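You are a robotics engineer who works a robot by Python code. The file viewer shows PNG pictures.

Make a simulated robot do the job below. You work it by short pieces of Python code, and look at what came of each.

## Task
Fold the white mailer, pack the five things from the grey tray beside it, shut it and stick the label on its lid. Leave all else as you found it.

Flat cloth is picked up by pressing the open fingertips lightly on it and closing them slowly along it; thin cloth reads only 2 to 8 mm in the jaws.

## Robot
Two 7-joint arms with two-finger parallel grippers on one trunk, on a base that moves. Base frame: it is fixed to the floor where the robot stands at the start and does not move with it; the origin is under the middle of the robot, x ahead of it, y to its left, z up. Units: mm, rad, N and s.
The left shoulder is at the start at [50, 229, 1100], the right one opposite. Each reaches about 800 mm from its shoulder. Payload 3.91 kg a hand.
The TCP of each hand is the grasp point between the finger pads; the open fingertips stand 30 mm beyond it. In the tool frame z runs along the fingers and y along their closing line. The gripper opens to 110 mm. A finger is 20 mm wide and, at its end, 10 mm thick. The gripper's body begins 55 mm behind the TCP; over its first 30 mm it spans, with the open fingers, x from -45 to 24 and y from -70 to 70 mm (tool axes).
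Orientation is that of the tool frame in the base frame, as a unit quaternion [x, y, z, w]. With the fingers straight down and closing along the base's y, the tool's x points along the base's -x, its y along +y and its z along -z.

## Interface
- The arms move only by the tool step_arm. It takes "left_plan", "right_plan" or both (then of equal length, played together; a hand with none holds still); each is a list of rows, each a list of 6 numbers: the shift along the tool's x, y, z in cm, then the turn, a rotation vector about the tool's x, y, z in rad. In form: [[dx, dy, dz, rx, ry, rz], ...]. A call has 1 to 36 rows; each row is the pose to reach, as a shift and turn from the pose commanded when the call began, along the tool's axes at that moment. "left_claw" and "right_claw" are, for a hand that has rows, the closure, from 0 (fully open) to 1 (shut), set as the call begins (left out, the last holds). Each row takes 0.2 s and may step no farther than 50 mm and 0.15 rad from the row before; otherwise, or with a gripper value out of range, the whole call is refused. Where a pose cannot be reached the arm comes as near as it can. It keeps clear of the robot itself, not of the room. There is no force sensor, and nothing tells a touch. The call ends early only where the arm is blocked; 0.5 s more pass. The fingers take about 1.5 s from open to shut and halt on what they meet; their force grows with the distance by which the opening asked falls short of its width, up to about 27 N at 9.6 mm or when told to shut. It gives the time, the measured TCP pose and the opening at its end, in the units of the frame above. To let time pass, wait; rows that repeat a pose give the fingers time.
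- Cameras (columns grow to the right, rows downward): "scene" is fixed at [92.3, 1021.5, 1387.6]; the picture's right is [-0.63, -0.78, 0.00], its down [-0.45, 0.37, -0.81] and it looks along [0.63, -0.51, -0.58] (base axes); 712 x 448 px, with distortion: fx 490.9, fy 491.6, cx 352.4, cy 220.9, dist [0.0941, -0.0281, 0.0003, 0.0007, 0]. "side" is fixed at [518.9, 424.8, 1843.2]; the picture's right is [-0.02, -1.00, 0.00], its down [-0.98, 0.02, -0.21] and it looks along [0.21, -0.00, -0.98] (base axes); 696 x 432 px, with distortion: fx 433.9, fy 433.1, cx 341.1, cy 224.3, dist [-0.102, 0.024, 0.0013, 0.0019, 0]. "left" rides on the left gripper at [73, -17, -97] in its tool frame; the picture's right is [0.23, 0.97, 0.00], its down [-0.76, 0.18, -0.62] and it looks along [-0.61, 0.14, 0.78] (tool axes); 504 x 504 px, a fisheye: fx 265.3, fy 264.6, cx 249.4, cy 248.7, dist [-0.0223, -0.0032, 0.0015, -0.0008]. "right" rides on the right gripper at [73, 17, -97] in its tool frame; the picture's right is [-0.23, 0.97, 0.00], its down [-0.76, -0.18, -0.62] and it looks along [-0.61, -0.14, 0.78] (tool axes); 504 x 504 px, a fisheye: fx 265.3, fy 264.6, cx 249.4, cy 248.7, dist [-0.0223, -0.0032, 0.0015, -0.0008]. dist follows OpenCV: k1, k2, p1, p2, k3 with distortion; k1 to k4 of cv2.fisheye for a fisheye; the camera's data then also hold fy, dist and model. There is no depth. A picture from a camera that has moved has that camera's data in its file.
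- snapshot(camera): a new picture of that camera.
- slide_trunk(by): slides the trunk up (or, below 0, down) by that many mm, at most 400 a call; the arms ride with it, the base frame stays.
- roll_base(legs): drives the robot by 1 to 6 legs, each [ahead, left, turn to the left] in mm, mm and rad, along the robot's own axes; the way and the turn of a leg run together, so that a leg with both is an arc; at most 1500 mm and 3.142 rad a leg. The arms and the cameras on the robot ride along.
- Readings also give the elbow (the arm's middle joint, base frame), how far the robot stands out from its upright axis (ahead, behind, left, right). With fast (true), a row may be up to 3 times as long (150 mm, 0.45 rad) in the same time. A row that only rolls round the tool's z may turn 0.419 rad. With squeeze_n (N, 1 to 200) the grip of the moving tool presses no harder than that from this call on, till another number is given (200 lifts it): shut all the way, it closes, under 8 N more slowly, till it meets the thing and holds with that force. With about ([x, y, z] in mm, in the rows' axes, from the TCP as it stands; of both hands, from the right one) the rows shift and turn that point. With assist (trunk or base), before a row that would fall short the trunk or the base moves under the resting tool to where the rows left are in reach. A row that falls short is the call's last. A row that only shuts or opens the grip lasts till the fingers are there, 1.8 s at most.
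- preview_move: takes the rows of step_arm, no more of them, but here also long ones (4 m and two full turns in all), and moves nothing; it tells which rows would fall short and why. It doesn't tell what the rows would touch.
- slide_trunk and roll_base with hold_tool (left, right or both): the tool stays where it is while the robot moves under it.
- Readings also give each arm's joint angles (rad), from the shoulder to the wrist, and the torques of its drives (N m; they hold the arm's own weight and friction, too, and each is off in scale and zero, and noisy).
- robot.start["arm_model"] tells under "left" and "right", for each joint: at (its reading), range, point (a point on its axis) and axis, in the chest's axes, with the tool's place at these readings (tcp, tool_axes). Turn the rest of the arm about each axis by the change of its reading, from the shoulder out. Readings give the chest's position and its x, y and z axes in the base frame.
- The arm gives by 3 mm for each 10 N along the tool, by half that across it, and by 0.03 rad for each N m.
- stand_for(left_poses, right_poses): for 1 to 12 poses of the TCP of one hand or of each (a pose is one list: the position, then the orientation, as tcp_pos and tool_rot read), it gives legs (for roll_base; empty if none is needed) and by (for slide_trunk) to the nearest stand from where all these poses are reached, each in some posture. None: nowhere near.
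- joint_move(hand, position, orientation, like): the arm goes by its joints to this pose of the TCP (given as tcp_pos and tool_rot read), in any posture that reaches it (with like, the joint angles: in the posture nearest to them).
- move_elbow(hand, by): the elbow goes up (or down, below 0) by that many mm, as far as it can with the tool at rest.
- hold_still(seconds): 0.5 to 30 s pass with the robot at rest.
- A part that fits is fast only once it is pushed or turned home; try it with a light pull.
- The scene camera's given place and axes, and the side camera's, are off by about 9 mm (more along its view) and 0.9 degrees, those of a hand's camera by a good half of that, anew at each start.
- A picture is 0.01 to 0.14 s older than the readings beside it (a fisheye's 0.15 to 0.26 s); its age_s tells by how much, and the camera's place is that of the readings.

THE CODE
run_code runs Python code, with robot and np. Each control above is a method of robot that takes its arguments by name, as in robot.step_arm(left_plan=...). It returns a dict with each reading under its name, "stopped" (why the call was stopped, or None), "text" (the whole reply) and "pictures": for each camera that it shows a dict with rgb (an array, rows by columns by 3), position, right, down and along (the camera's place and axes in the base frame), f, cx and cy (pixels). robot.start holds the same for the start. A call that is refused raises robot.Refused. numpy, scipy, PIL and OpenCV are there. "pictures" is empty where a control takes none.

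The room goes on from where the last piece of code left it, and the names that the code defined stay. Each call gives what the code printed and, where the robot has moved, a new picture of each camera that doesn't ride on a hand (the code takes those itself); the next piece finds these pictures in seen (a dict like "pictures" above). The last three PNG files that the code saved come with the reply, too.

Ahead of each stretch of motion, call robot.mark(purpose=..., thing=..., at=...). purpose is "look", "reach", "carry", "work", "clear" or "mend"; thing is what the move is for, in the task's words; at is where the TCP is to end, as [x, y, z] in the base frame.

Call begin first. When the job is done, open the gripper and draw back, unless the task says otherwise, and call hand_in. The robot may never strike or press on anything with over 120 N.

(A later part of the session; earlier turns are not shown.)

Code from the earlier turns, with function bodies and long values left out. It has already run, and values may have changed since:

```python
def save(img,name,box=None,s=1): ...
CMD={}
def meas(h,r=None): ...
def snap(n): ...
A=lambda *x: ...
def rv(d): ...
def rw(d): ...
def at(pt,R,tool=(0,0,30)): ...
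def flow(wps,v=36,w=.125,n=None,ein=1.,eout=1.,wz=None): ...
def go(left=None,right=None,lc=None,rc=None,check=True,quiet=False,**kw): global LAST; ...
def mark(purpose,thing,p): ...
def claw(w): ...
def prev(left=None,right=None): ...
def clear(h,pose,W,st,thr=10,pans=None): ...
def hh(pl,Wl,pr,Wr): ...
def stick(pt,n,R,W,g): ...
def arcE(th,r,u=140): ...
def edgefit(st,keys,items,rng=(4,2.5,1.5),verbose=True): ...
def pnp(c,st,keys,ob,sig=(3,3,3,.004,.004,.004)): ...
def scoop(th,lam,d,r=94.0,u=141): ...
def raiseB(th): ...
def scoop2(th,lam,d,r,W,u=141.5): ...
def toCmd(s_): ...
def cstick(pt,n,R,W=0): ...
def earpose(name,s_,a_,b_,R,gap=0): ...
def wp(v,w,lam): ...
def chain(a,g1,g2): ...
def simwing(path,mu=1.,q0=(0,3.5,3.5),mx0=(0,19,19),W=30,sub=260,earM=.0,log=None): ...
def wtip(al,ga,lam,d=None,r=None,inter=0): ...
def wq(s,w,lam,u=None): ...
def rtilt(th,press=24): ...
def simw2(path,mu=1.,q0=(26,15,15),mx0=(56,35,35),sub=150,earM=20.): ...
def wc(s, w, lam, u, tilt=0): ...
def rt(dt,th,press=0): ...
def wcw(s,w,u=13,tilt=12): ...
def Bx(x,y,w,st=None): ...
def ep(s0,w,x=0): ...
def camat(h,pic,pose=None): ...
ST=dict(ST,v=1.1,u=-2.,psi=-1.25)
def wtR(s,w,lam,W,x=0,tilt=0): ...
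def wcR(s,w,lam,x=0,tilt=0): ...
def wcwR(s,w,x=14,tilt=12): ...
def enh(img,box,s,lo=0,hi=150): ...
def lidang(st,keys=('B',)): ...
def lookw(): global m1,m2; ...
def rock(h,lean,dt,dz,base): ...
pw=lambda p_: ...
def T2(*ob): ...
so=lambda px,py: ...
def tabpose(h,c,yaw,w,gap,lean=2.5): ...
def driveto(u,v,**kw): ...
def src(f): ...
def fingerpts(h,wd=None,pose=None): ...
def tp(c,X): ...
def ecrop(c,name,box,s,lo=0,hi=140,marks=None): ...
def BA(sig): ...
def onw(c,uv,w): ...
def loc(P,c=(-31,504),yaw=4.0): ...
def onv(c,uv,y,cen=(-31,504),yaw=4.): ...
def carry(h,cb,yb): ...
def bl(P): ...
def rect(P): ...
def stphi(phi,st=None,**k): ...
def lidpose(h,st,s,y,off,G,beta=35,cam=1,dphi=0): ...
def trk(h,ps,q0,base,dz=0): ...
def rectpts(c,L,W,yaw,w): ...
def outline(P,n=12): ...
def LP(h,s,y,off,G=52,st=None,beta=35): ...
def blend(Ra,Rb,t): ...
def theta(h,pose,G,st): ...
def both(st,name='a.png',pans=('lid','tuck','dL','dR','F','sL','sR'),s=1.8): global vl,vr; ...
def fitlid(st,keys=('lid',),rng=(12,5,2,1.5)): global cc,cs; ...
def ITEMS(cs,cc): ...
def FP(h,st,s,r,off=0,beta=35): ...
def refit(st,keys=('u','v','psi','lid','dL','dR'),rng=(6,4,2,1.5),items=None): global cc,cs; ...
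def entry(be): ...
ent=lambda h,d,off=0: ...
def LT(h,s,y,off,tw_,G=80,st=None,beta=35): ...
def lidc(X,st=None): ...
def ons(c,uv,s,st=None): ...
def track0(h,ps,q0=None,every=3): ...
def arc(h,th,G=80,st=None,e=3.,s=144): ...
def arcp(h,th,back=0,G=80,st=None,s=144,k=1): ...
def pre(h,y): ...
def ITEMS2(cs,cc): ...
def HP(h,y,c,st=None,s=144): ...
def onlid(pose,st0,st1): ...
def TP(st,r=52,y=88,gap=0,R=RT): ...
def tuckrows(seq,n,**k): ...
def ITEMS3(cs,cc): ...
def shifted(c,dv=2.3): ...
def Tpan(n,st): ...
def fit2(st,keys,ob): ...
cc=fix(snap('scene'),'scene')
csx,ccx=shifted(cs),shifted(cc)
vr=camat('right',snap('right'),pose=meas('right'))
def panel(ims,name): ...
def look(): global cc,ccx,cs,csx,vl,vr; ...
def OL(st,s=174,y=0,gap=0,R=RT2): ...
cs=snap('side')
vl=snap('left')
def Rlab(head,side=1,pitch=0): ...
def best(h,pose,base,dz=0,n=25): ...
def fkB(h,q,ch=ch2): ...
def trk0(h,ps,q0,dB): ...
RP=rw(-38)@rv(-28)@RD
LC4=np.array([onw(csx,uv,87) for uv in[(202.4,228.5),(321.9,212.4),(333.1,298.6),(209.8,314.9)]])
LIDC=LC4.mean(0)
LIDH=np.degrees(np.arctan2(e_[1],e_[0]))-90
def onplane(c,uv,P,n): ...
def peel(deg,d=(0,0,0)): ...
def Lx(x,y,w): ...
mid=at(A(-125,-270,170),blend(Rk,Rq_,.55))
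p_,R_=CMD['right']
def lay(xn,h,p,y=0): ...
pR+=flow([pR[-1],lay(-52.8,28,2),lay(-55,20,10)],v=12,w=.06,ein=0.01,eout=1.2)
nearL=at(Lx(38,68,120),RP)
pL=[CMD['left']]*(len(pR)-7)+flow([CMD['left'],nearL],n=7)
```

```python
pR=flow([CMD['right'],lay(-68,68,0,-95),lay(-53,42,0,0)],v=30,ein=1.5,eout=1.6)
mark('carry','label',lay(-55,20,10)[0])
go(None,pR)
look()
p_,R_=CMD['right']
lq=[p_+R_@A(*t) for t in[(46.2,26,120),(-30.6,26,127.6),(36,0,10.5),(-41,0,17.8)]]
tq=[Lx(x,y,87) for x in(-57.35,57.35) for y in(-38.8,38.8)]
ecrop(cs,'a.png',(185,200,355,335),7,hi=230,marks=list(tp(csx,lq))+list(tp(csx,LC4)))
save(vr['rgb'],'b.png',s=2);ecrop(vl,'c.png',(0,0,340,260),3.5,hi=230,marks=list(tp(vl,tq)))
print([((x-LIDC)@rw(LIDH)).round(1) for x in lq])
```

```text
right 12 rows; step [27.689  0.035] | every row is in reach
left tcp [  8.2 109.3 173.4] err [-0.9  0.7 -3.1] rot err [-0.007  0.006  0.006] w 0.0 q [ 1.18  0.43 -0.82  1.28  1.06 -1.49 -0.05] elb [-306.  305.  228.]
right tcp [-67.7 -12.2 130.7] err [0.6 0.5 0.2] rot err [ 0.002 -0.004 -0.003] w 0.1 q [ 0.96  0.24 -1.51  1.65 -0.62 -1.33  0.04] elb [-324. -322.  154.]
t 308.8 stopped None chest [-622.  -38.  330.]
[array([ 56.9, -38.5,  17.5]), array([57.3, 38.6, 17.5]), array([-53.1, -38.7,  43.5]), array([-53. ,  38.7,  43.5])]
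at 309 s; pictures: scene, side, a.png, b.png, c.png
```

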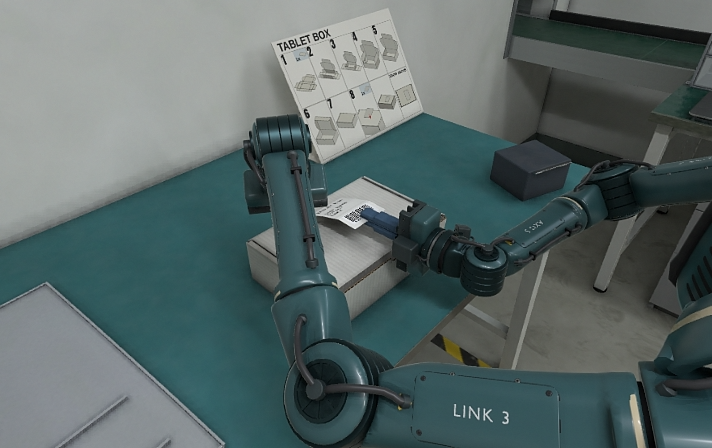

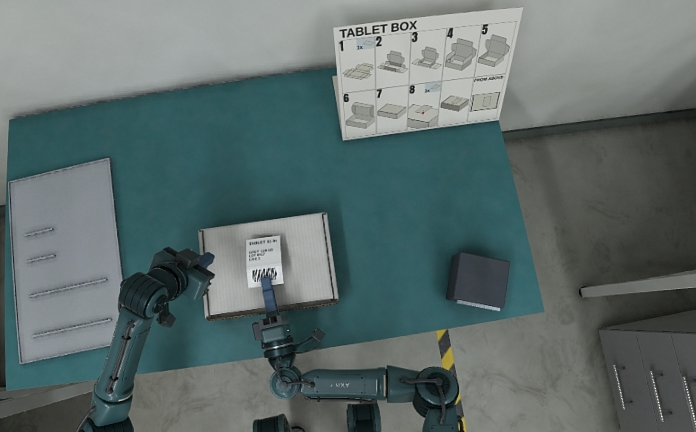

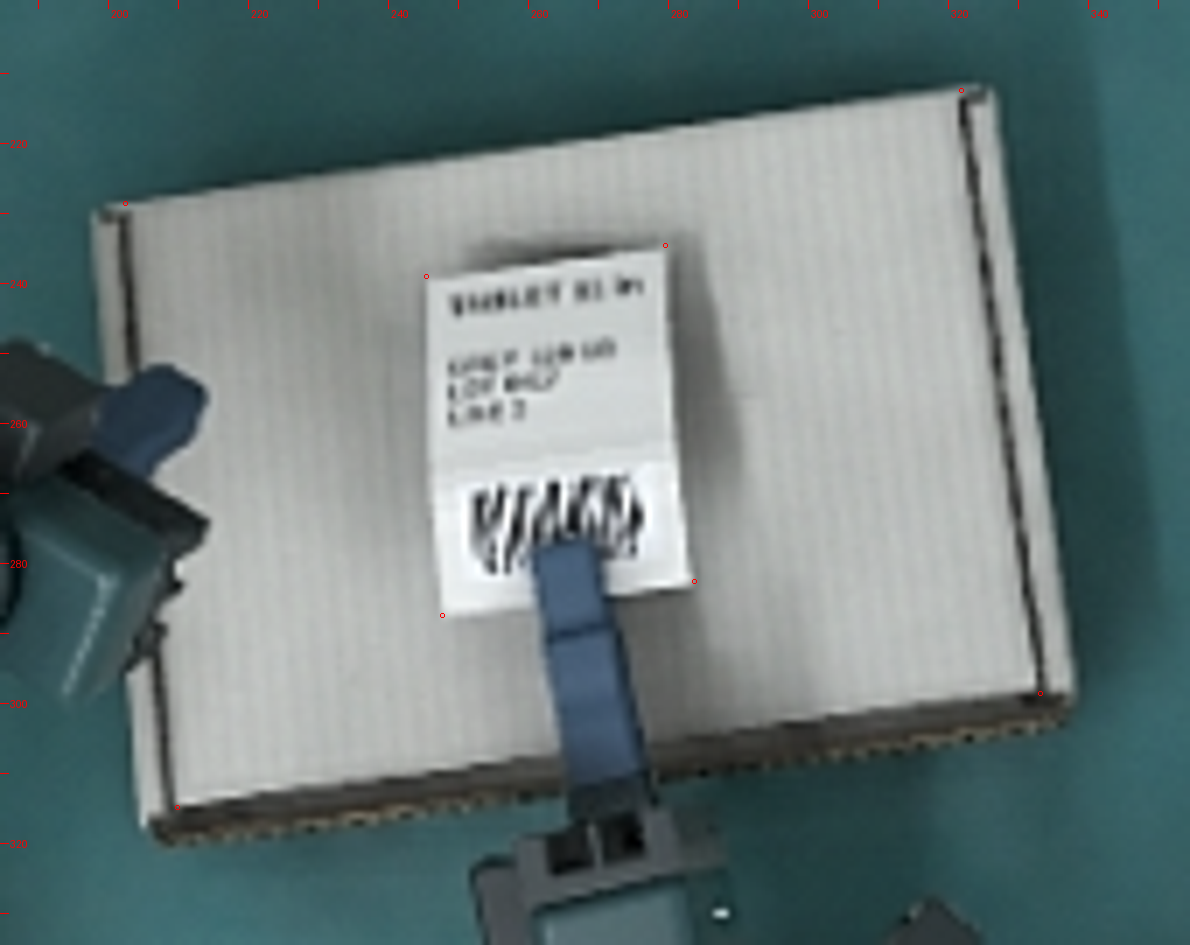

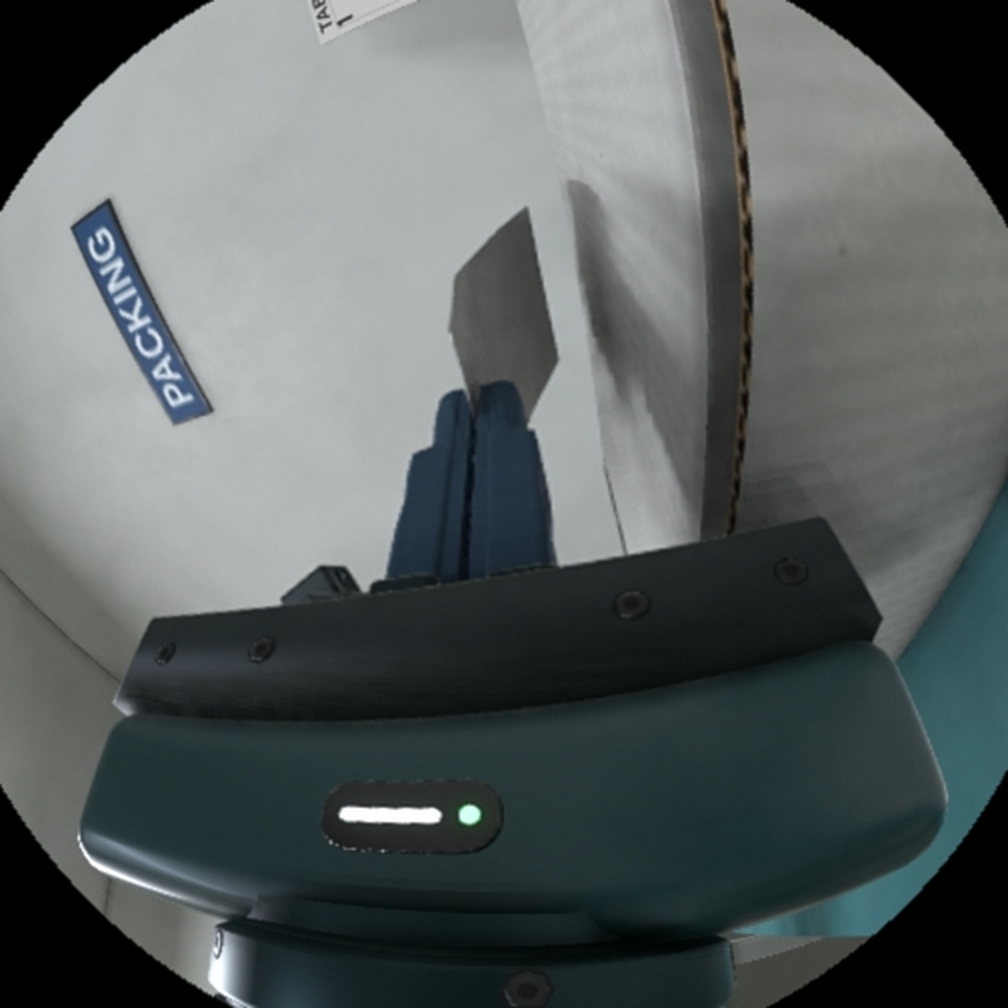

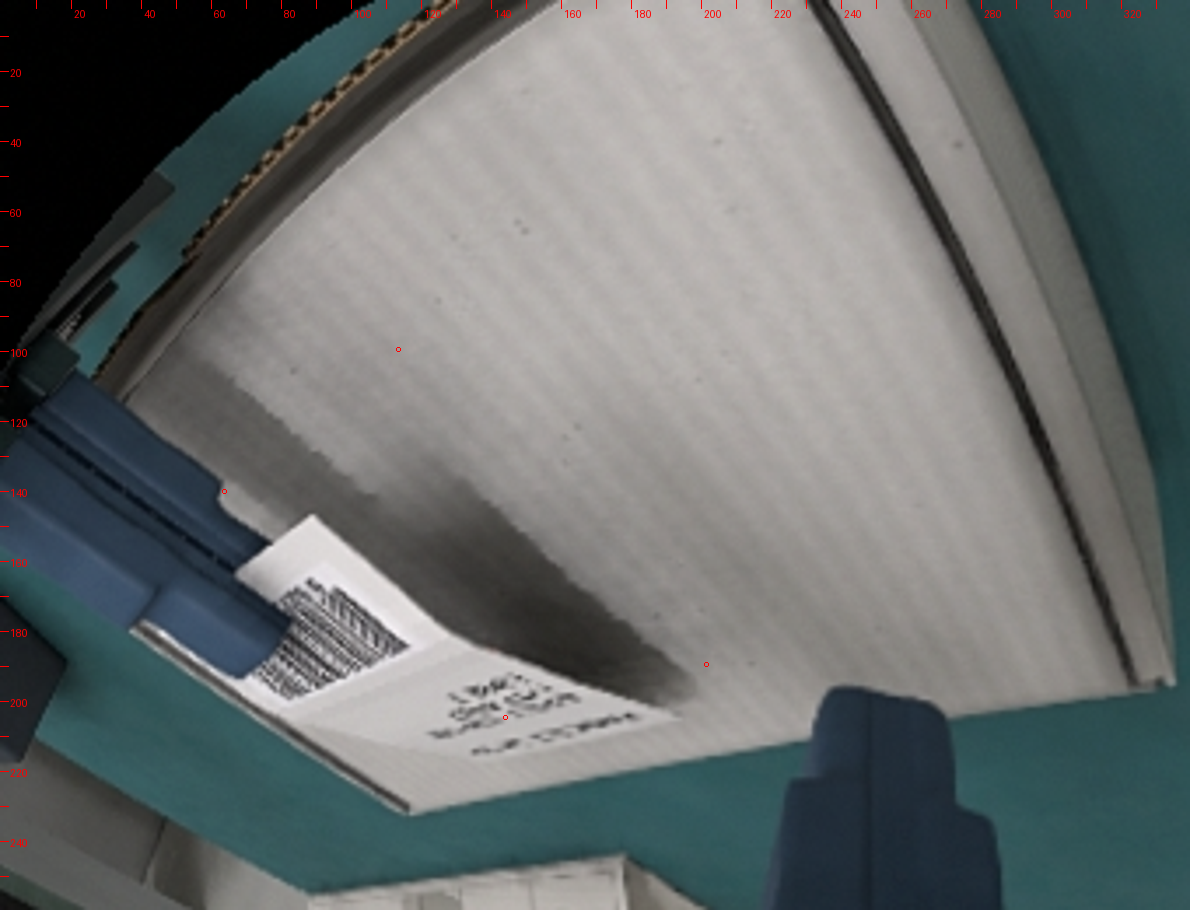

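```python
def lay(xn,h,p,y=0): return at(Lx(xn+.8,y-.4,87+1.5+h),rw(LIDH+.5)@rv(p)@Rlab(5.4,-1,0),(-2.5,0,14.2))
pR=flow([CMD['right'],lay(-52.8,28,2),lay(-55,19,10)],v=11,w=.06,ein=1,eout=1.2)
nearL=at(Lx(38,30,116),RP)
pL=flow([CMD['left'],at(Lx(34,65,130),RP),nearL],n=len(pR))
mark('carry','label',pR[-1][0])
go(pL,pR)
look()
ecrop(cs,'a.png',(185,200,355,335),7,hi=230,marks=list(tp(csx,tq)))
ecrop(vr,'b.png',(150,20,400,320),3.6,hi=210);ecrop(vl,'c.png',(0,0,400,300),3.2,hi=230,marks=list(tp(vl,tq)))
```

```text
left 5 rows; step [23.075  0.   ] | right 5 rows; step [10.013  0.058] | every row is in reach
left tcp [ 25.9  29.8 138.5] err [-0.1  1.3 -4. ] rot err [-0.007  0.006  0.006] w 0.0 q [ 1.19  0.23 -0.89  1.1   0.96 -1.39 -0.01] elb [-284.  247.  226.]
right tcp [-69.4 -13.8 109.8] err [-0.2 -0.6 -0.1] rot err [0.004 0.001 0.002] w 0.1 q [ 0.94  0.25 -1.46  1.68 -0.43 -1.31 -0.04] elb [-326. -325.  152.]
t 310.2 stopped None chest [-622.  -38.  330.]
at 310 s; pictures: scene, side, a.png, b.png, c.png
```

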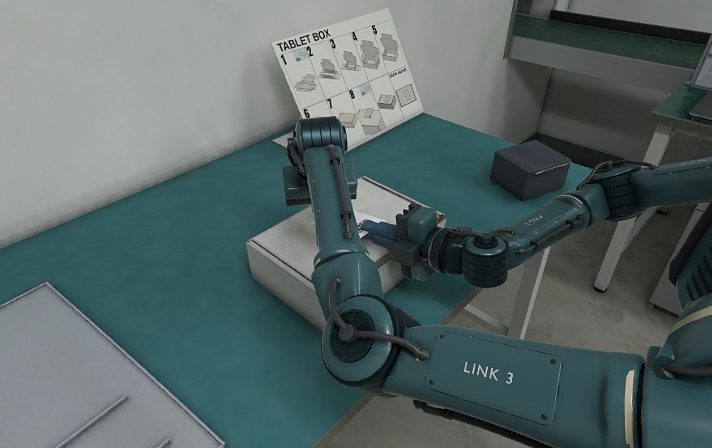

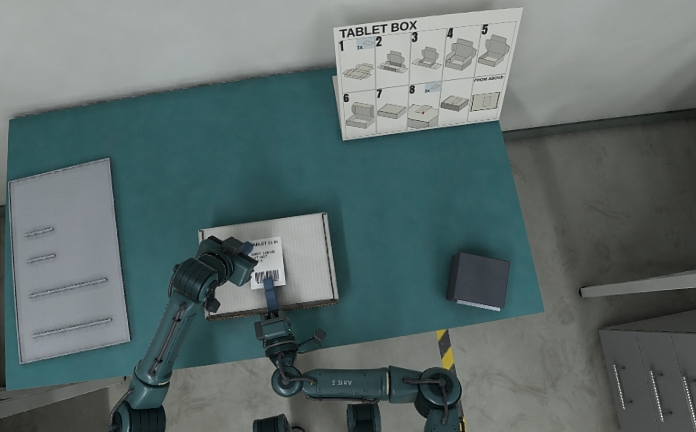

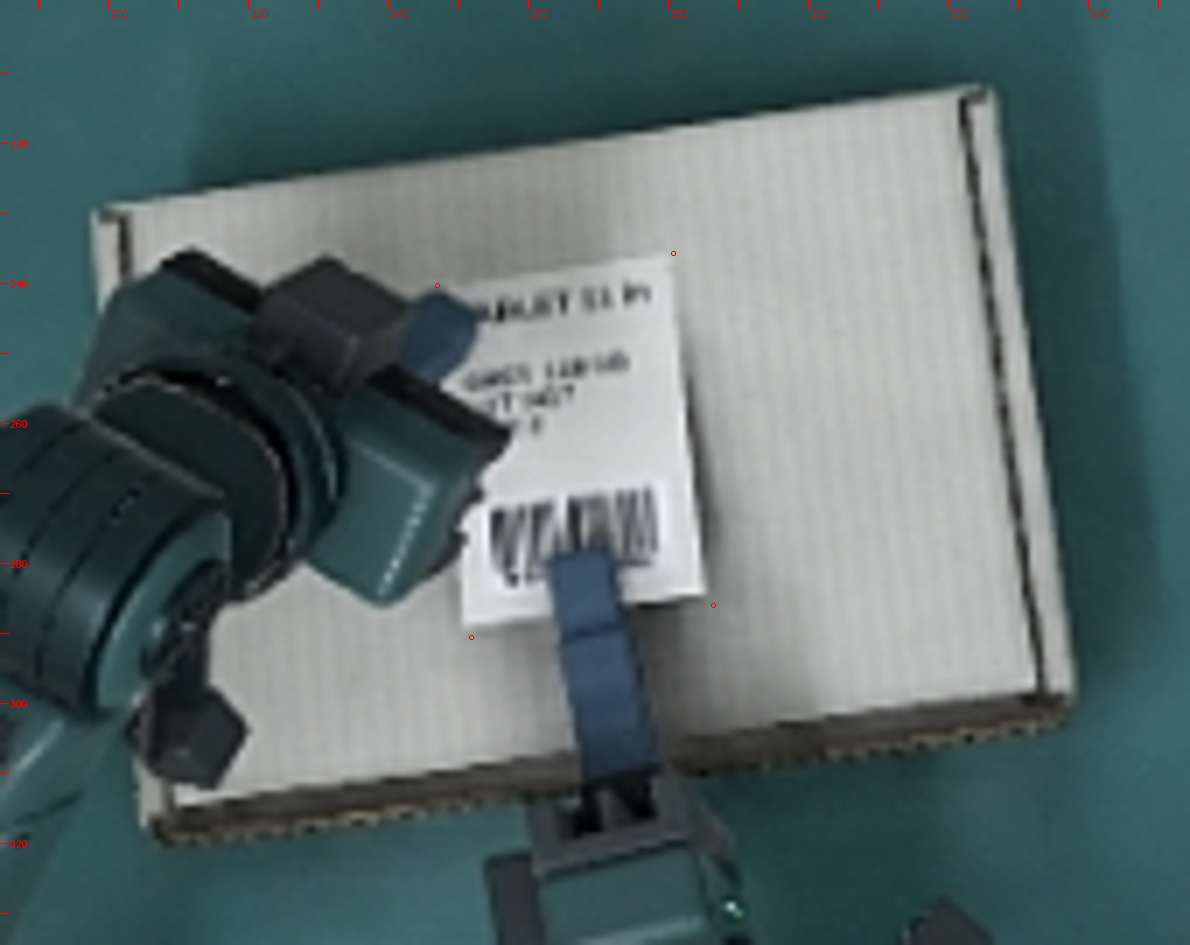

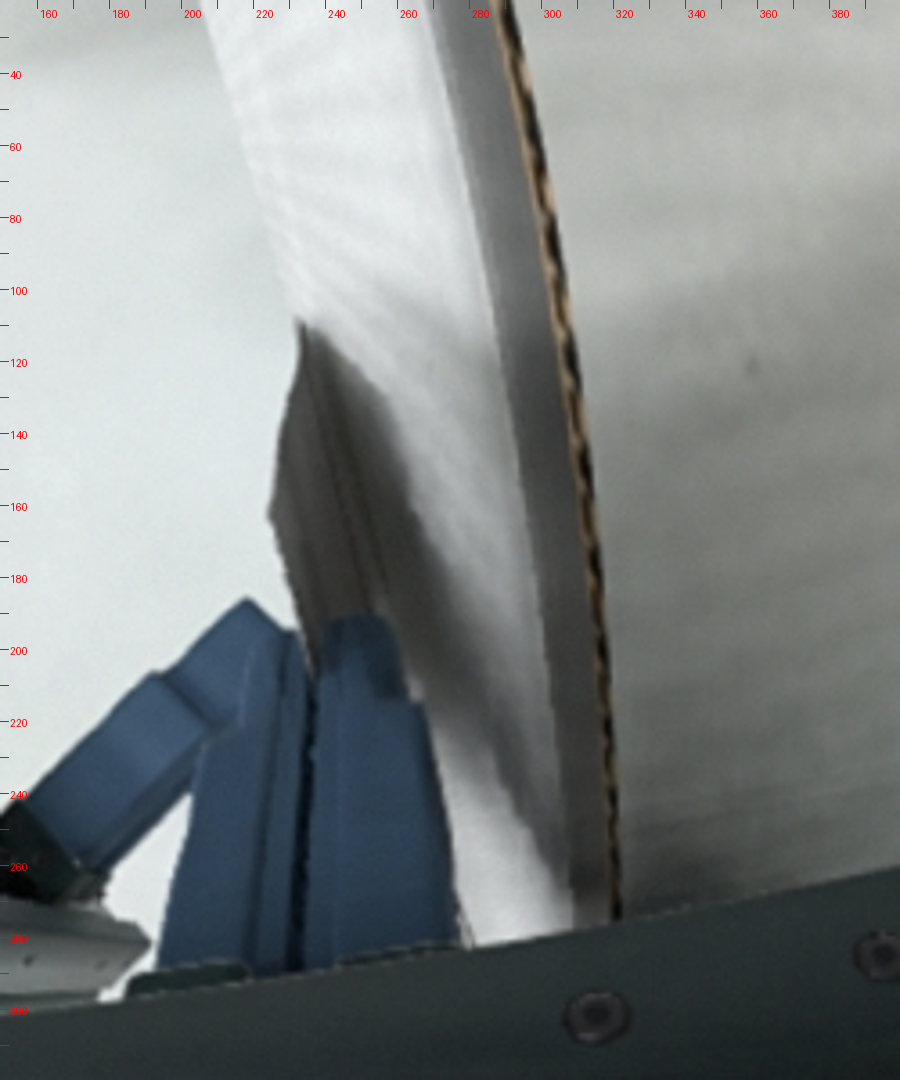

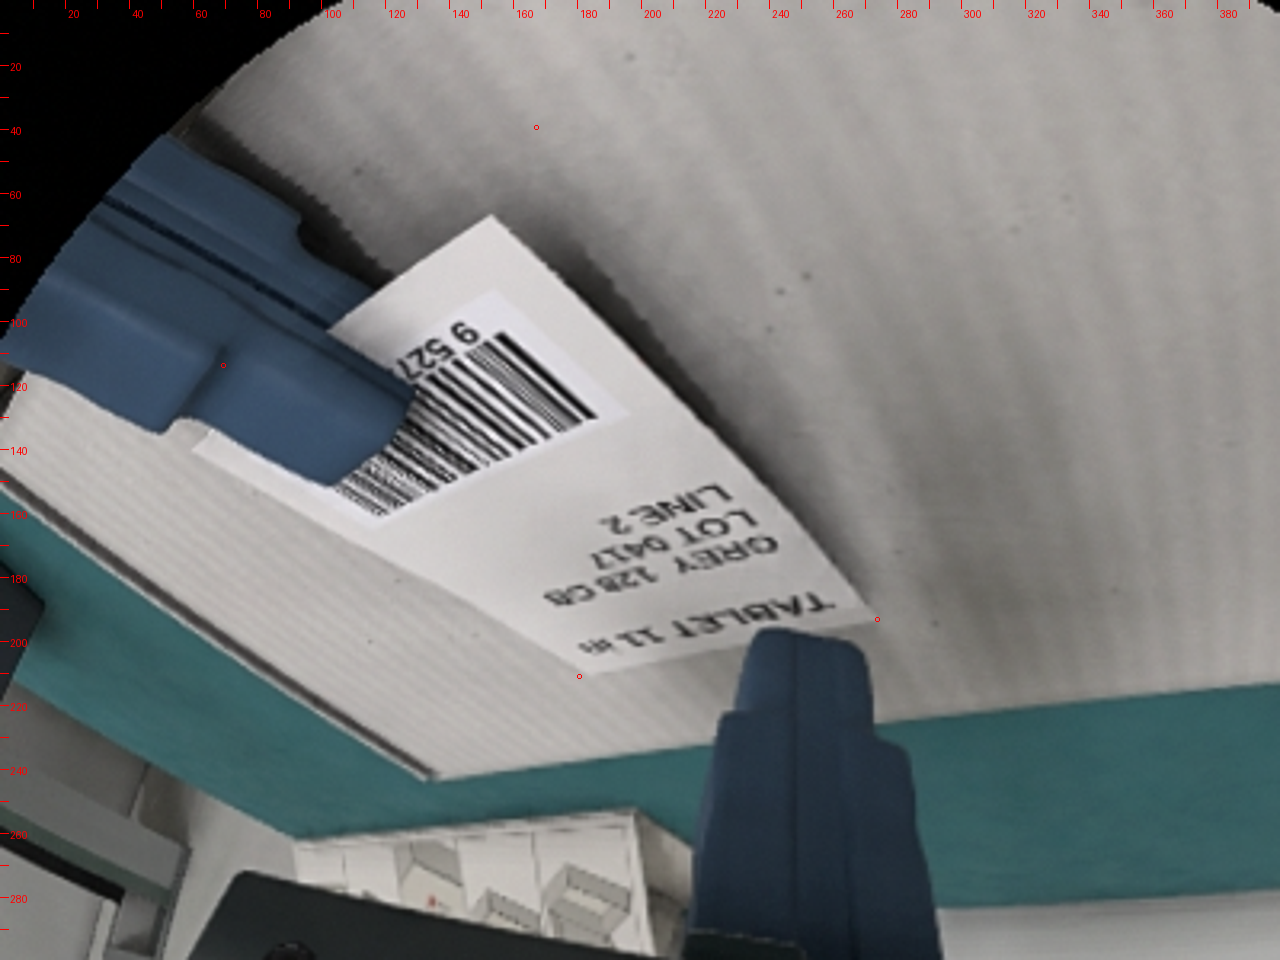

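```python
def PL(x,y,w):
    """left: shut fingertips, their lowest edge at (x,y), w = commanded height of that edge"""
    return at(Lx(x,y,w),RP,(10*np.sign(-(RP@A(1,0,0))[2]),0,30))
print(PL(38,0,87)[0]+RP@A(0,0,30))
pL=flow([CMD['left'],PL(38,4,99),PL(38,0,87.5)],v=12,ein=1,eout=1.5)
print([round(hh(p,0,CMD['right'],6)) for p in pL])
mark('work','label',pL[-1][0])
go(pL,None)
look()
ecrop(cs,'a.png',(185,200,355,335),7,hi=230,marks=list(tp(csx,tq)))
ecrop(vr,'b.png',(150,20,400,320),3.6,hi=210);ecrop(vl,'c.png',(0,0,400,300),3.2,hi=230,marks=list(tp(vl,tq)))
```

```text
[ 43.676 -15.655  91.695]
[52, 52, 46, 40, 36, 34]
left 6 rows; step [10.713  0.   ] | every row is in reach
left tcp [ 33.6  -5.5 120.2] err [1.  1.4 1.5] rot err [-0.005  0.001  0.006] w 0.0 q [ 1.19  0.13 -0.91  0.98  0.92 -1.32 -0.01] elb [-280.  217.  225.]
right tcp [-69.2 -13.6 109.8] err [ 0.  -0.4 -0.1] rot err [-0.     0.001  0.003] w 0.1 q [ 0.94  0.25 -1.46  1.68 -0.43 -1.31 -0.04] elb [-324. -324.  153.]
t 311.6 stopped None chest [-623.  -38.  329.]
at 312 s; pictures: scene, side, a.png, b.png, c.png
```

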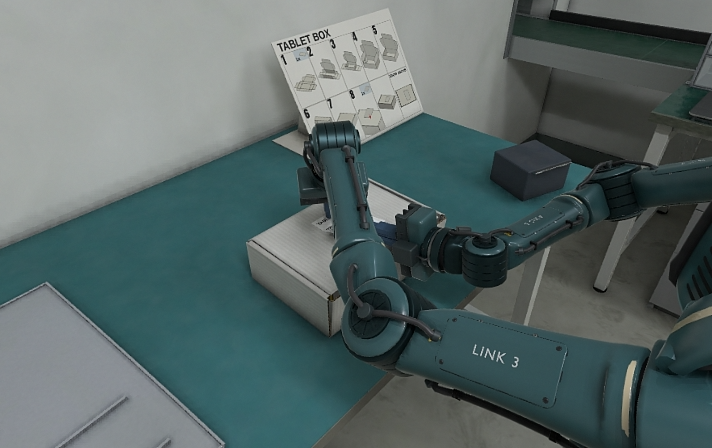

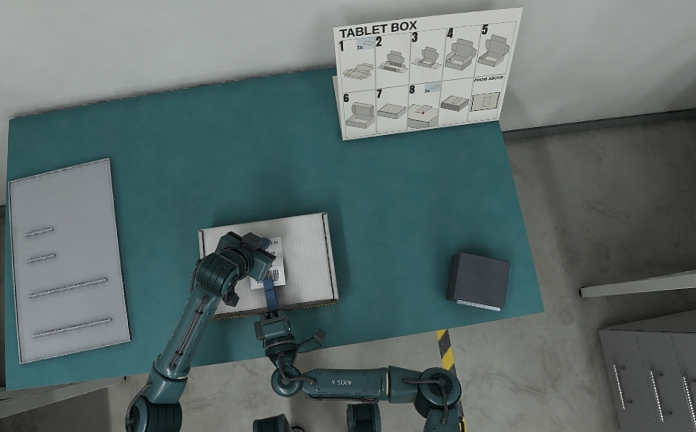

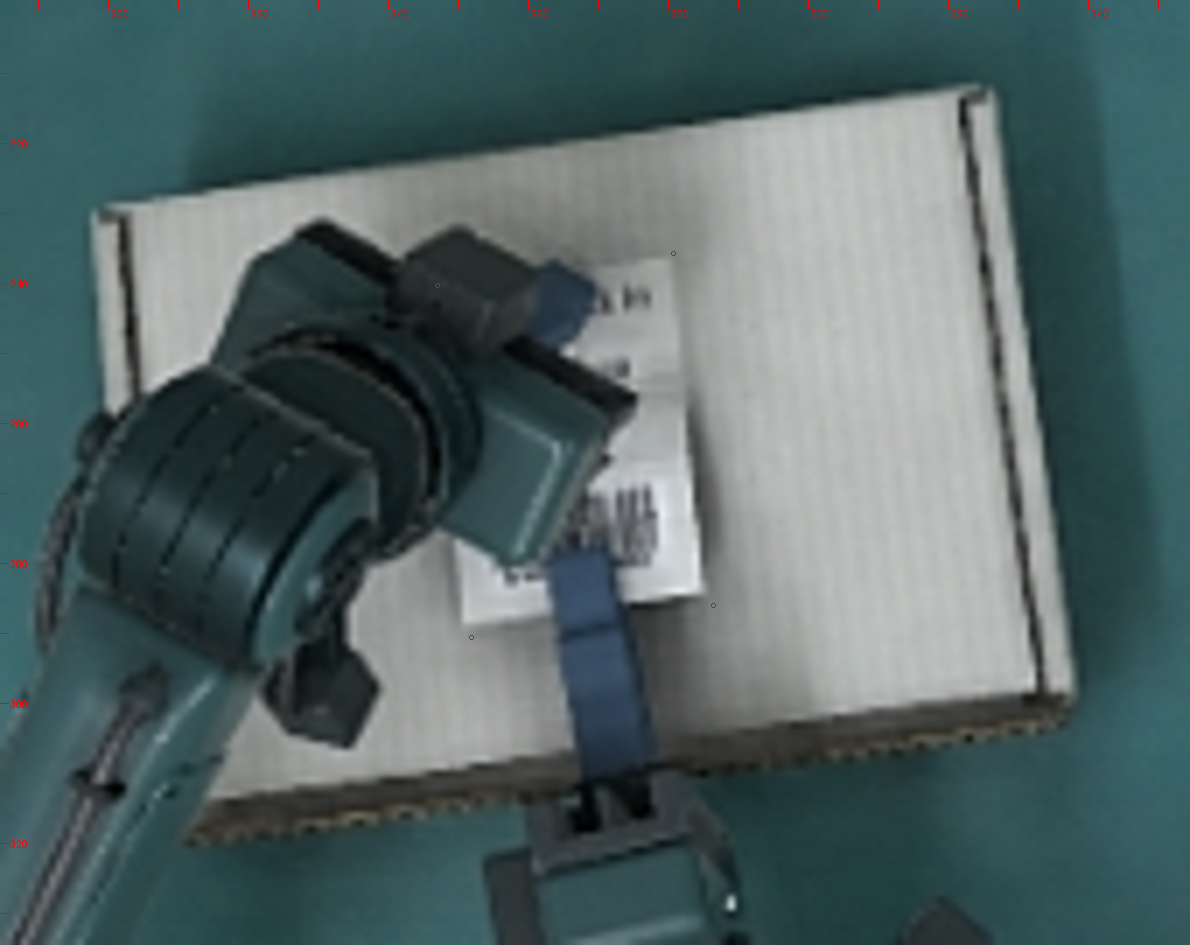

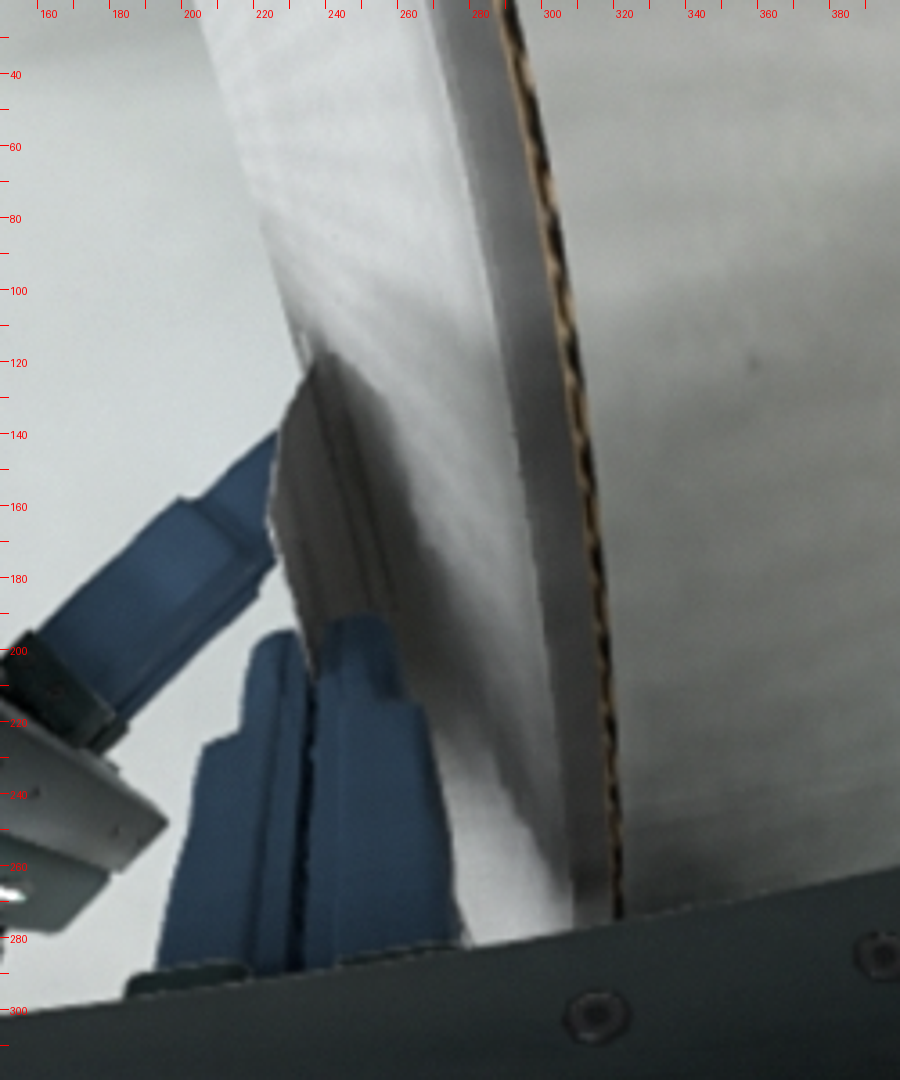

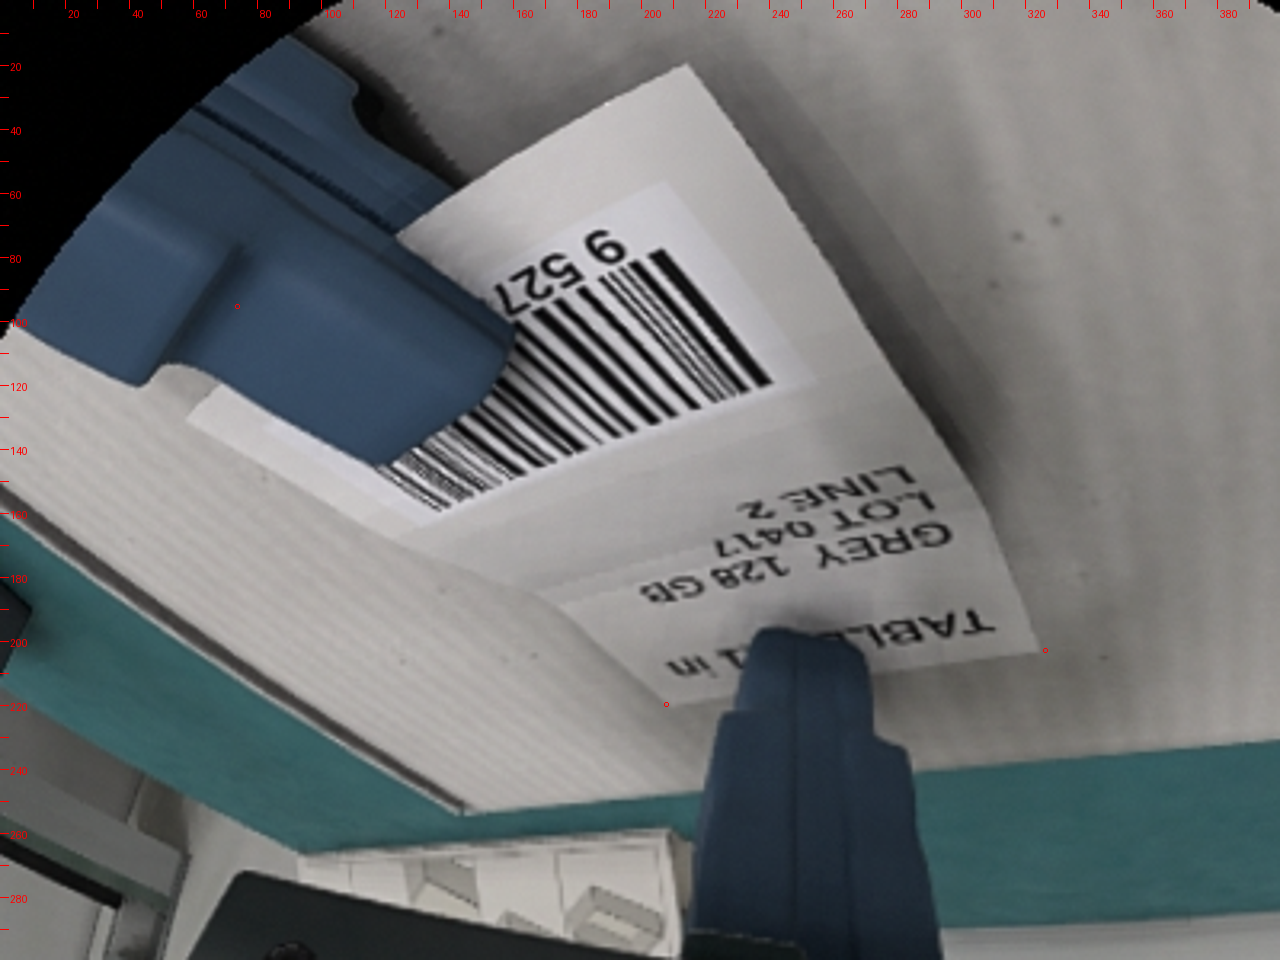

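```python
p_,R_=CMD['right']
endR=(p_+R_@A(0,0,-100)+A(0,-45,8),R_)
pR=[CMD['right']]+flow([CMD['right'],(p_+R_@A(0,-1,-28),R_),endR],v=26,ein=2,eout=1.2)
print([clear('right',p,8,ST,thr=8) for p in pR]);track0('right',pR)
mark('clear','label',endR[0])
go(None,pR,rc=claw(7))
look()
ecrop(cs,'a.png',(185,200,355,335),7,hi=230,marks=list(tp(csx,tq)))
ecrop(vr,'b.png',(150,60,400,320),3.6,hi=210);ecrop(vl,'c.png',(0,0,400,300),3.2,hi=230,marks=list(tp(vl,tq)))
```

```text
['f+:lid 4', 'f+:lid 5', 'f+:lid 7', '', '', '', '', '']
0 [ 0.94  0.25 -1.46  1.68 -0.43 -1.31 -0.04] elb [-324. -323.  151.] 0.0
3 [ 0.91  0.28 -1.48  1.83 -0.45 -1.42 -0.07] elb [-332. -334.  145.] 0.0
6 [ 0.87  0.43 -1.5   2.11 -0.49 -1.55 -0.11] elb [-350. -377.  143.] 0.0
7 [ 0.87  0.45 -1.51  2.14 -0.49 -1.56 -0.11] elb [-352. -384.  144.] 0.0
right 8 rows; step [24.329  0.   ] | every row is in reach
left tcp [ 33.4  -5.6 120.1] err [0.9 1.3 1.4] rot err [-0.005  0.001  0.006] w 0.0 q [ 1.19  0.13 -0.91  0.98  0.92 -1.32 -0.01] elb [-281.  214.  228.]
right tcp [-168.3  -67.8  134.1] err [-1.1 -0.6 -1.1] rot err [ 0.002 -0.001  0.002] w 6.4 q [ 0.86  0.45 -1.5   2.14 -0.5  -1.55 -0.11] elb [-354. -386.  142.]
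t 314.2 stopped None chest [-623.  -38.  331.]
at 314 s; pictures: scene, side, a.png, b.png, c.png
```

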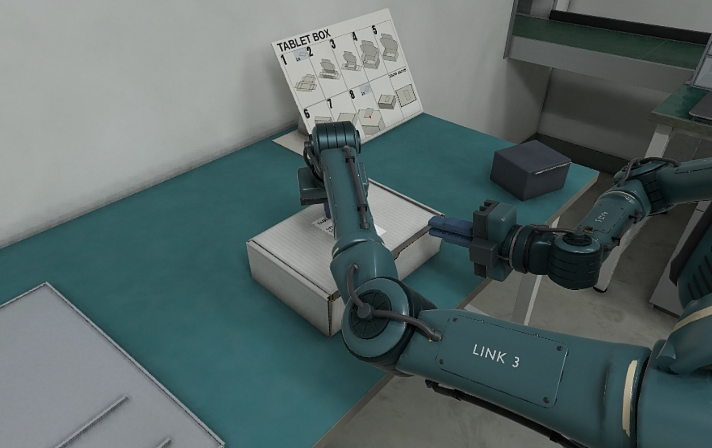

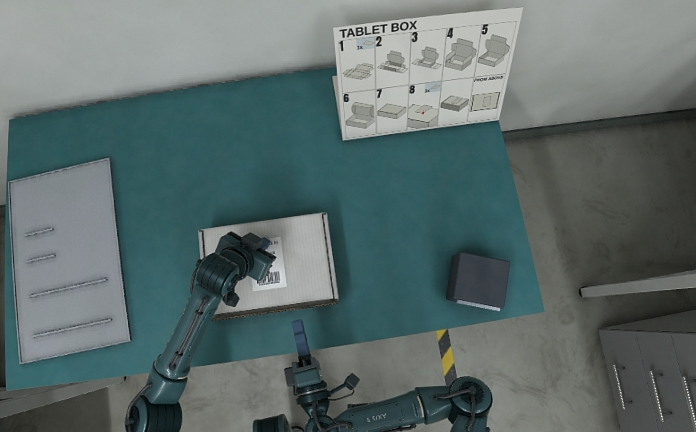

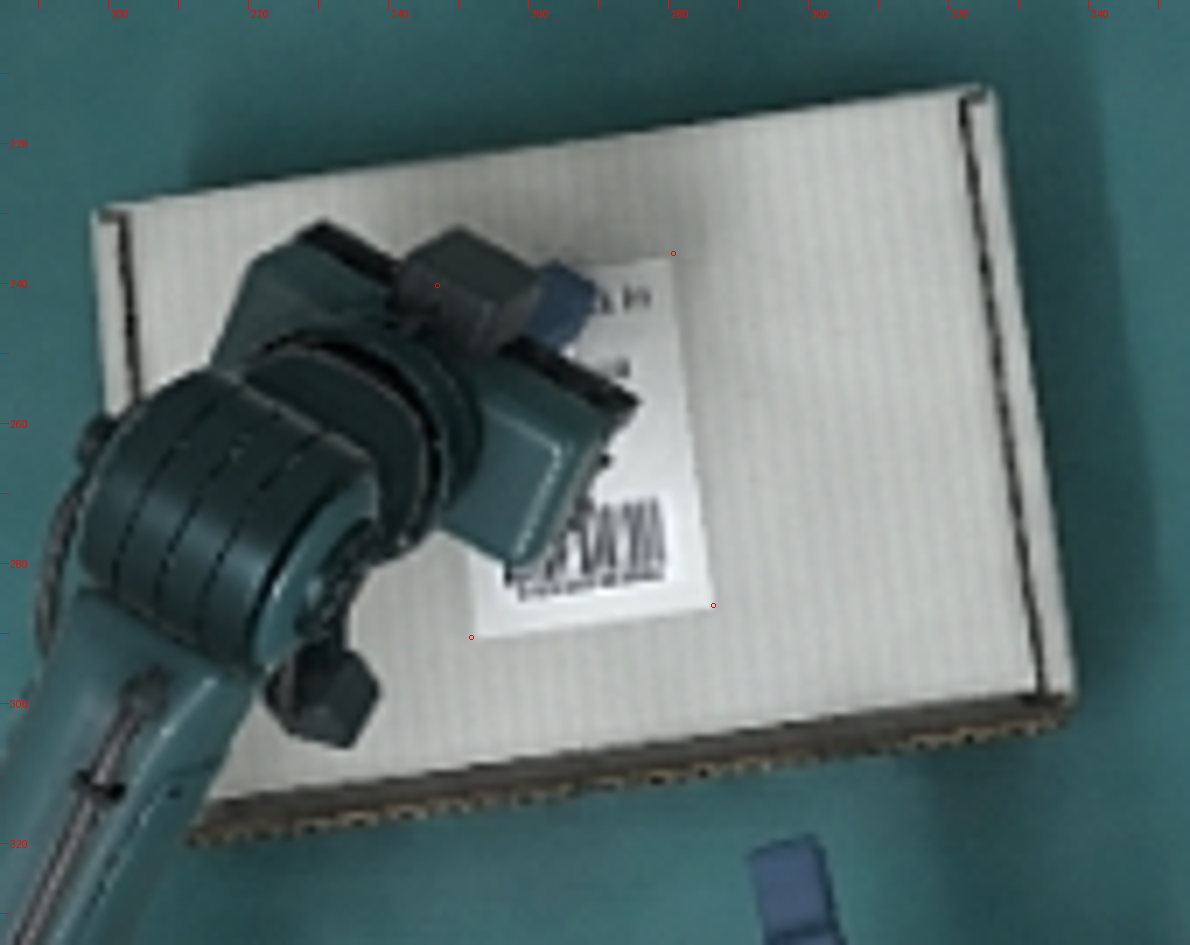

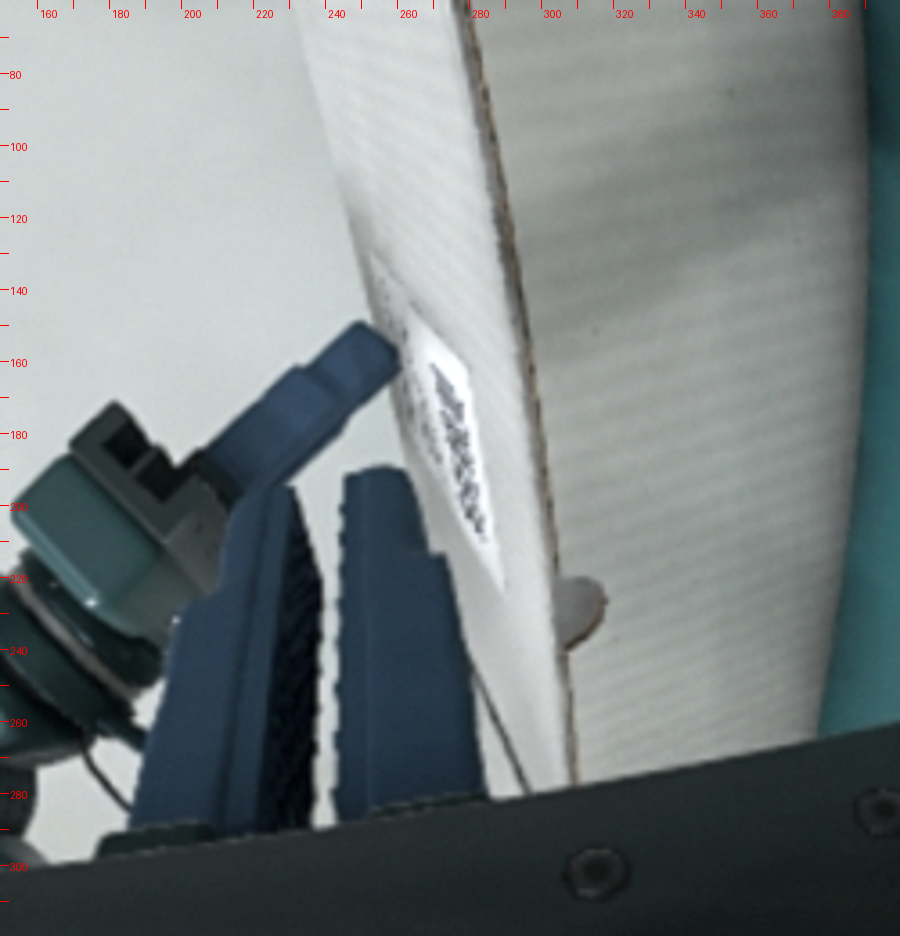

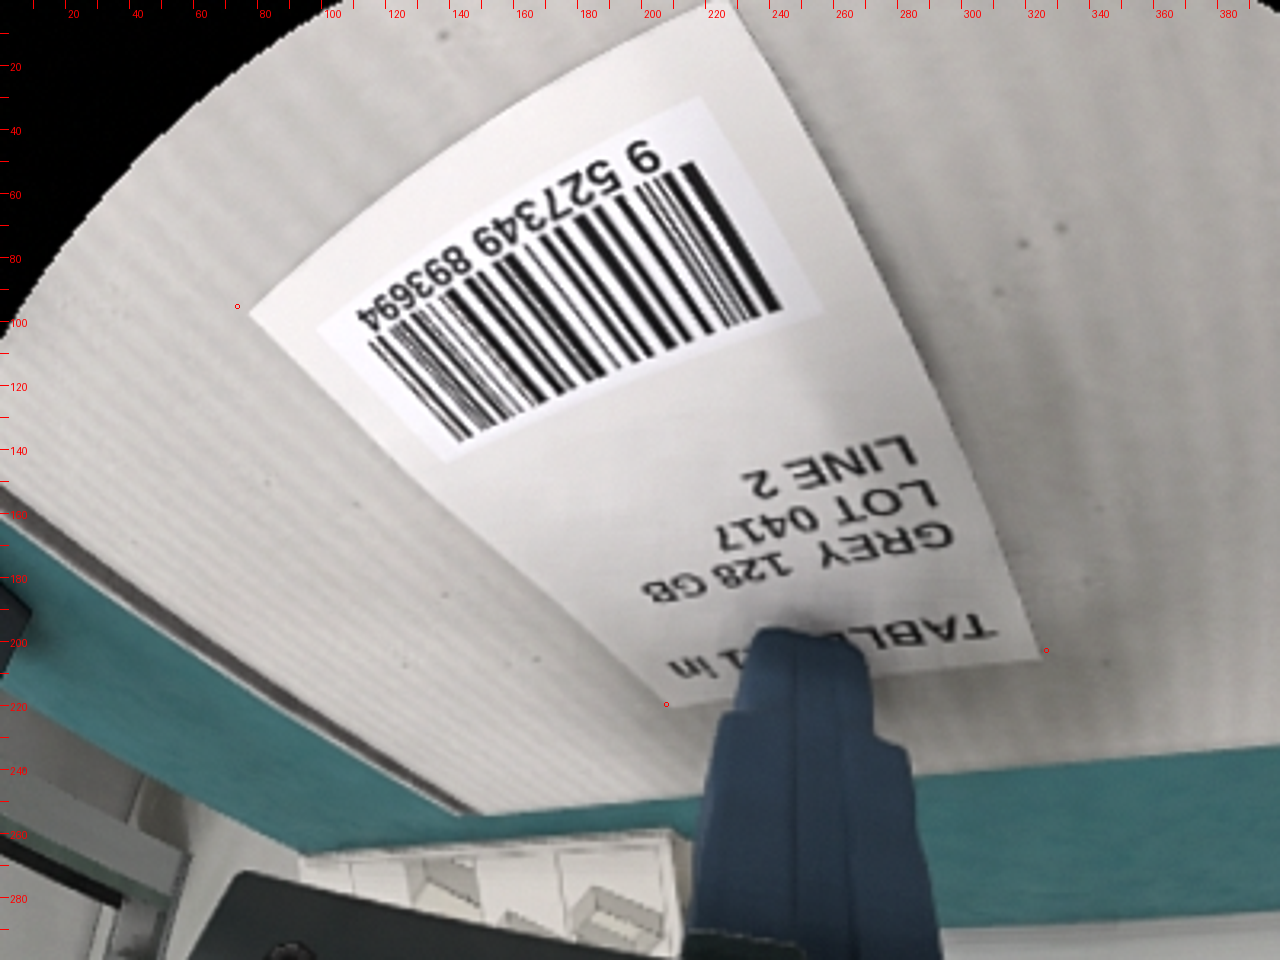

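```python
def dab(x0,x1,w):
    pL=flow([CMD['left'],PL(x0,0,97),PL((x0+x1)/2,0,103),PL(x1,0,97),PL(x1,0,w)],v=11,ein=1,eout=1)
    print([(p[0]+p[1]@A(10*np.sign(-(RP@A(1,0,0))[2]),0,30)-LIDC).round().tolist() for p in pL],round(hh(pL[-1],0,CMD['right'],7)))
    mark('work','label',pL[-1][0]);go(pL,None)
dab(38,4,87.5)
v1=camat('left',snap('left'),pose=meas('left'))
dab(4,-36,87)
look()
ecrop(v1,'a.png',(0,0,400,300),3.2,hi=230,marks=list(tp(v1,tq)))
ecrop(vr,'b.png',(150,60,400,320),3.6,hi=210);ecrop(vl,'c.png',(0,0,450,320),2.8,hi=230,marks=list(tp(vl,tq)))
```

```text
[[38.0, -0.0, 5.0], [35.0, -0.0, 13.0], [26.0, -0.0, 16.0], [16.0, -0.0, 16.0], [7.0, -0.0, 13.0], [4.0, -0.0, 5.0], [4.0, -0.0, 0.0]] 59
left 7 rows; step [9.613 0.   ] | every row is in reach
left tcp [ -0.1  -6.3 118.7] err [1.3 0.2 0. ] rot err [-0.005  0.006  0.006] w 0.0 q [ 1.13  0.21 -0.94  1.21  0.91 -1.38  0.11] elb [-291.  241.  210.]
right tcp [-166.8  -65.8  135.8] err [0.5 1.4 0.6] rot err [ 0.002 -0.001  0.002] w 6.4 q [ 0.86  0.45 -1.5   2.14 -0.5  -1.55 -0.11] elb [-352. -385.  145.]
t 315.9 stopped None chest [-623.  -38.  332.]
[[4.0, -0.0, 5.0], [-0.0, 0.0, 13.0], [-11.0, 0.0, 16.0], [-22.0, 0.0, 16.0], [-32.0, 0.0, 13.0], [-36.0, 0.0, 5.0], [-36.0, 0.0, -0.0]] 29
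left 7 rows; step [10.687  0.   ] | every row is in reach
left tcp [-40.8  -7.  117.7] err [ 0.6 -1.  -0.5] rot err [-0.005  0.003  0.006] w 0.0 q [ 1.06  0.28 -0.94  1.44  0.88 -1.44  0.22] elb [-303.  261.  194.]
right tcp [-166.7  -65.8  135.8] err [0.6 1.4 0.6] rot err [ 0.002 -0.001  0.002] w 6.4 q [ 0.86  0.45 -1.5   2.14 -0.5  -1.55 -0.11] elb [-352. -385.  145.]
t 317.7 stopped None chest [-623.  -38.  332.]
at 318 s; pictures: scene, side, a.png, b.png, c.png
```

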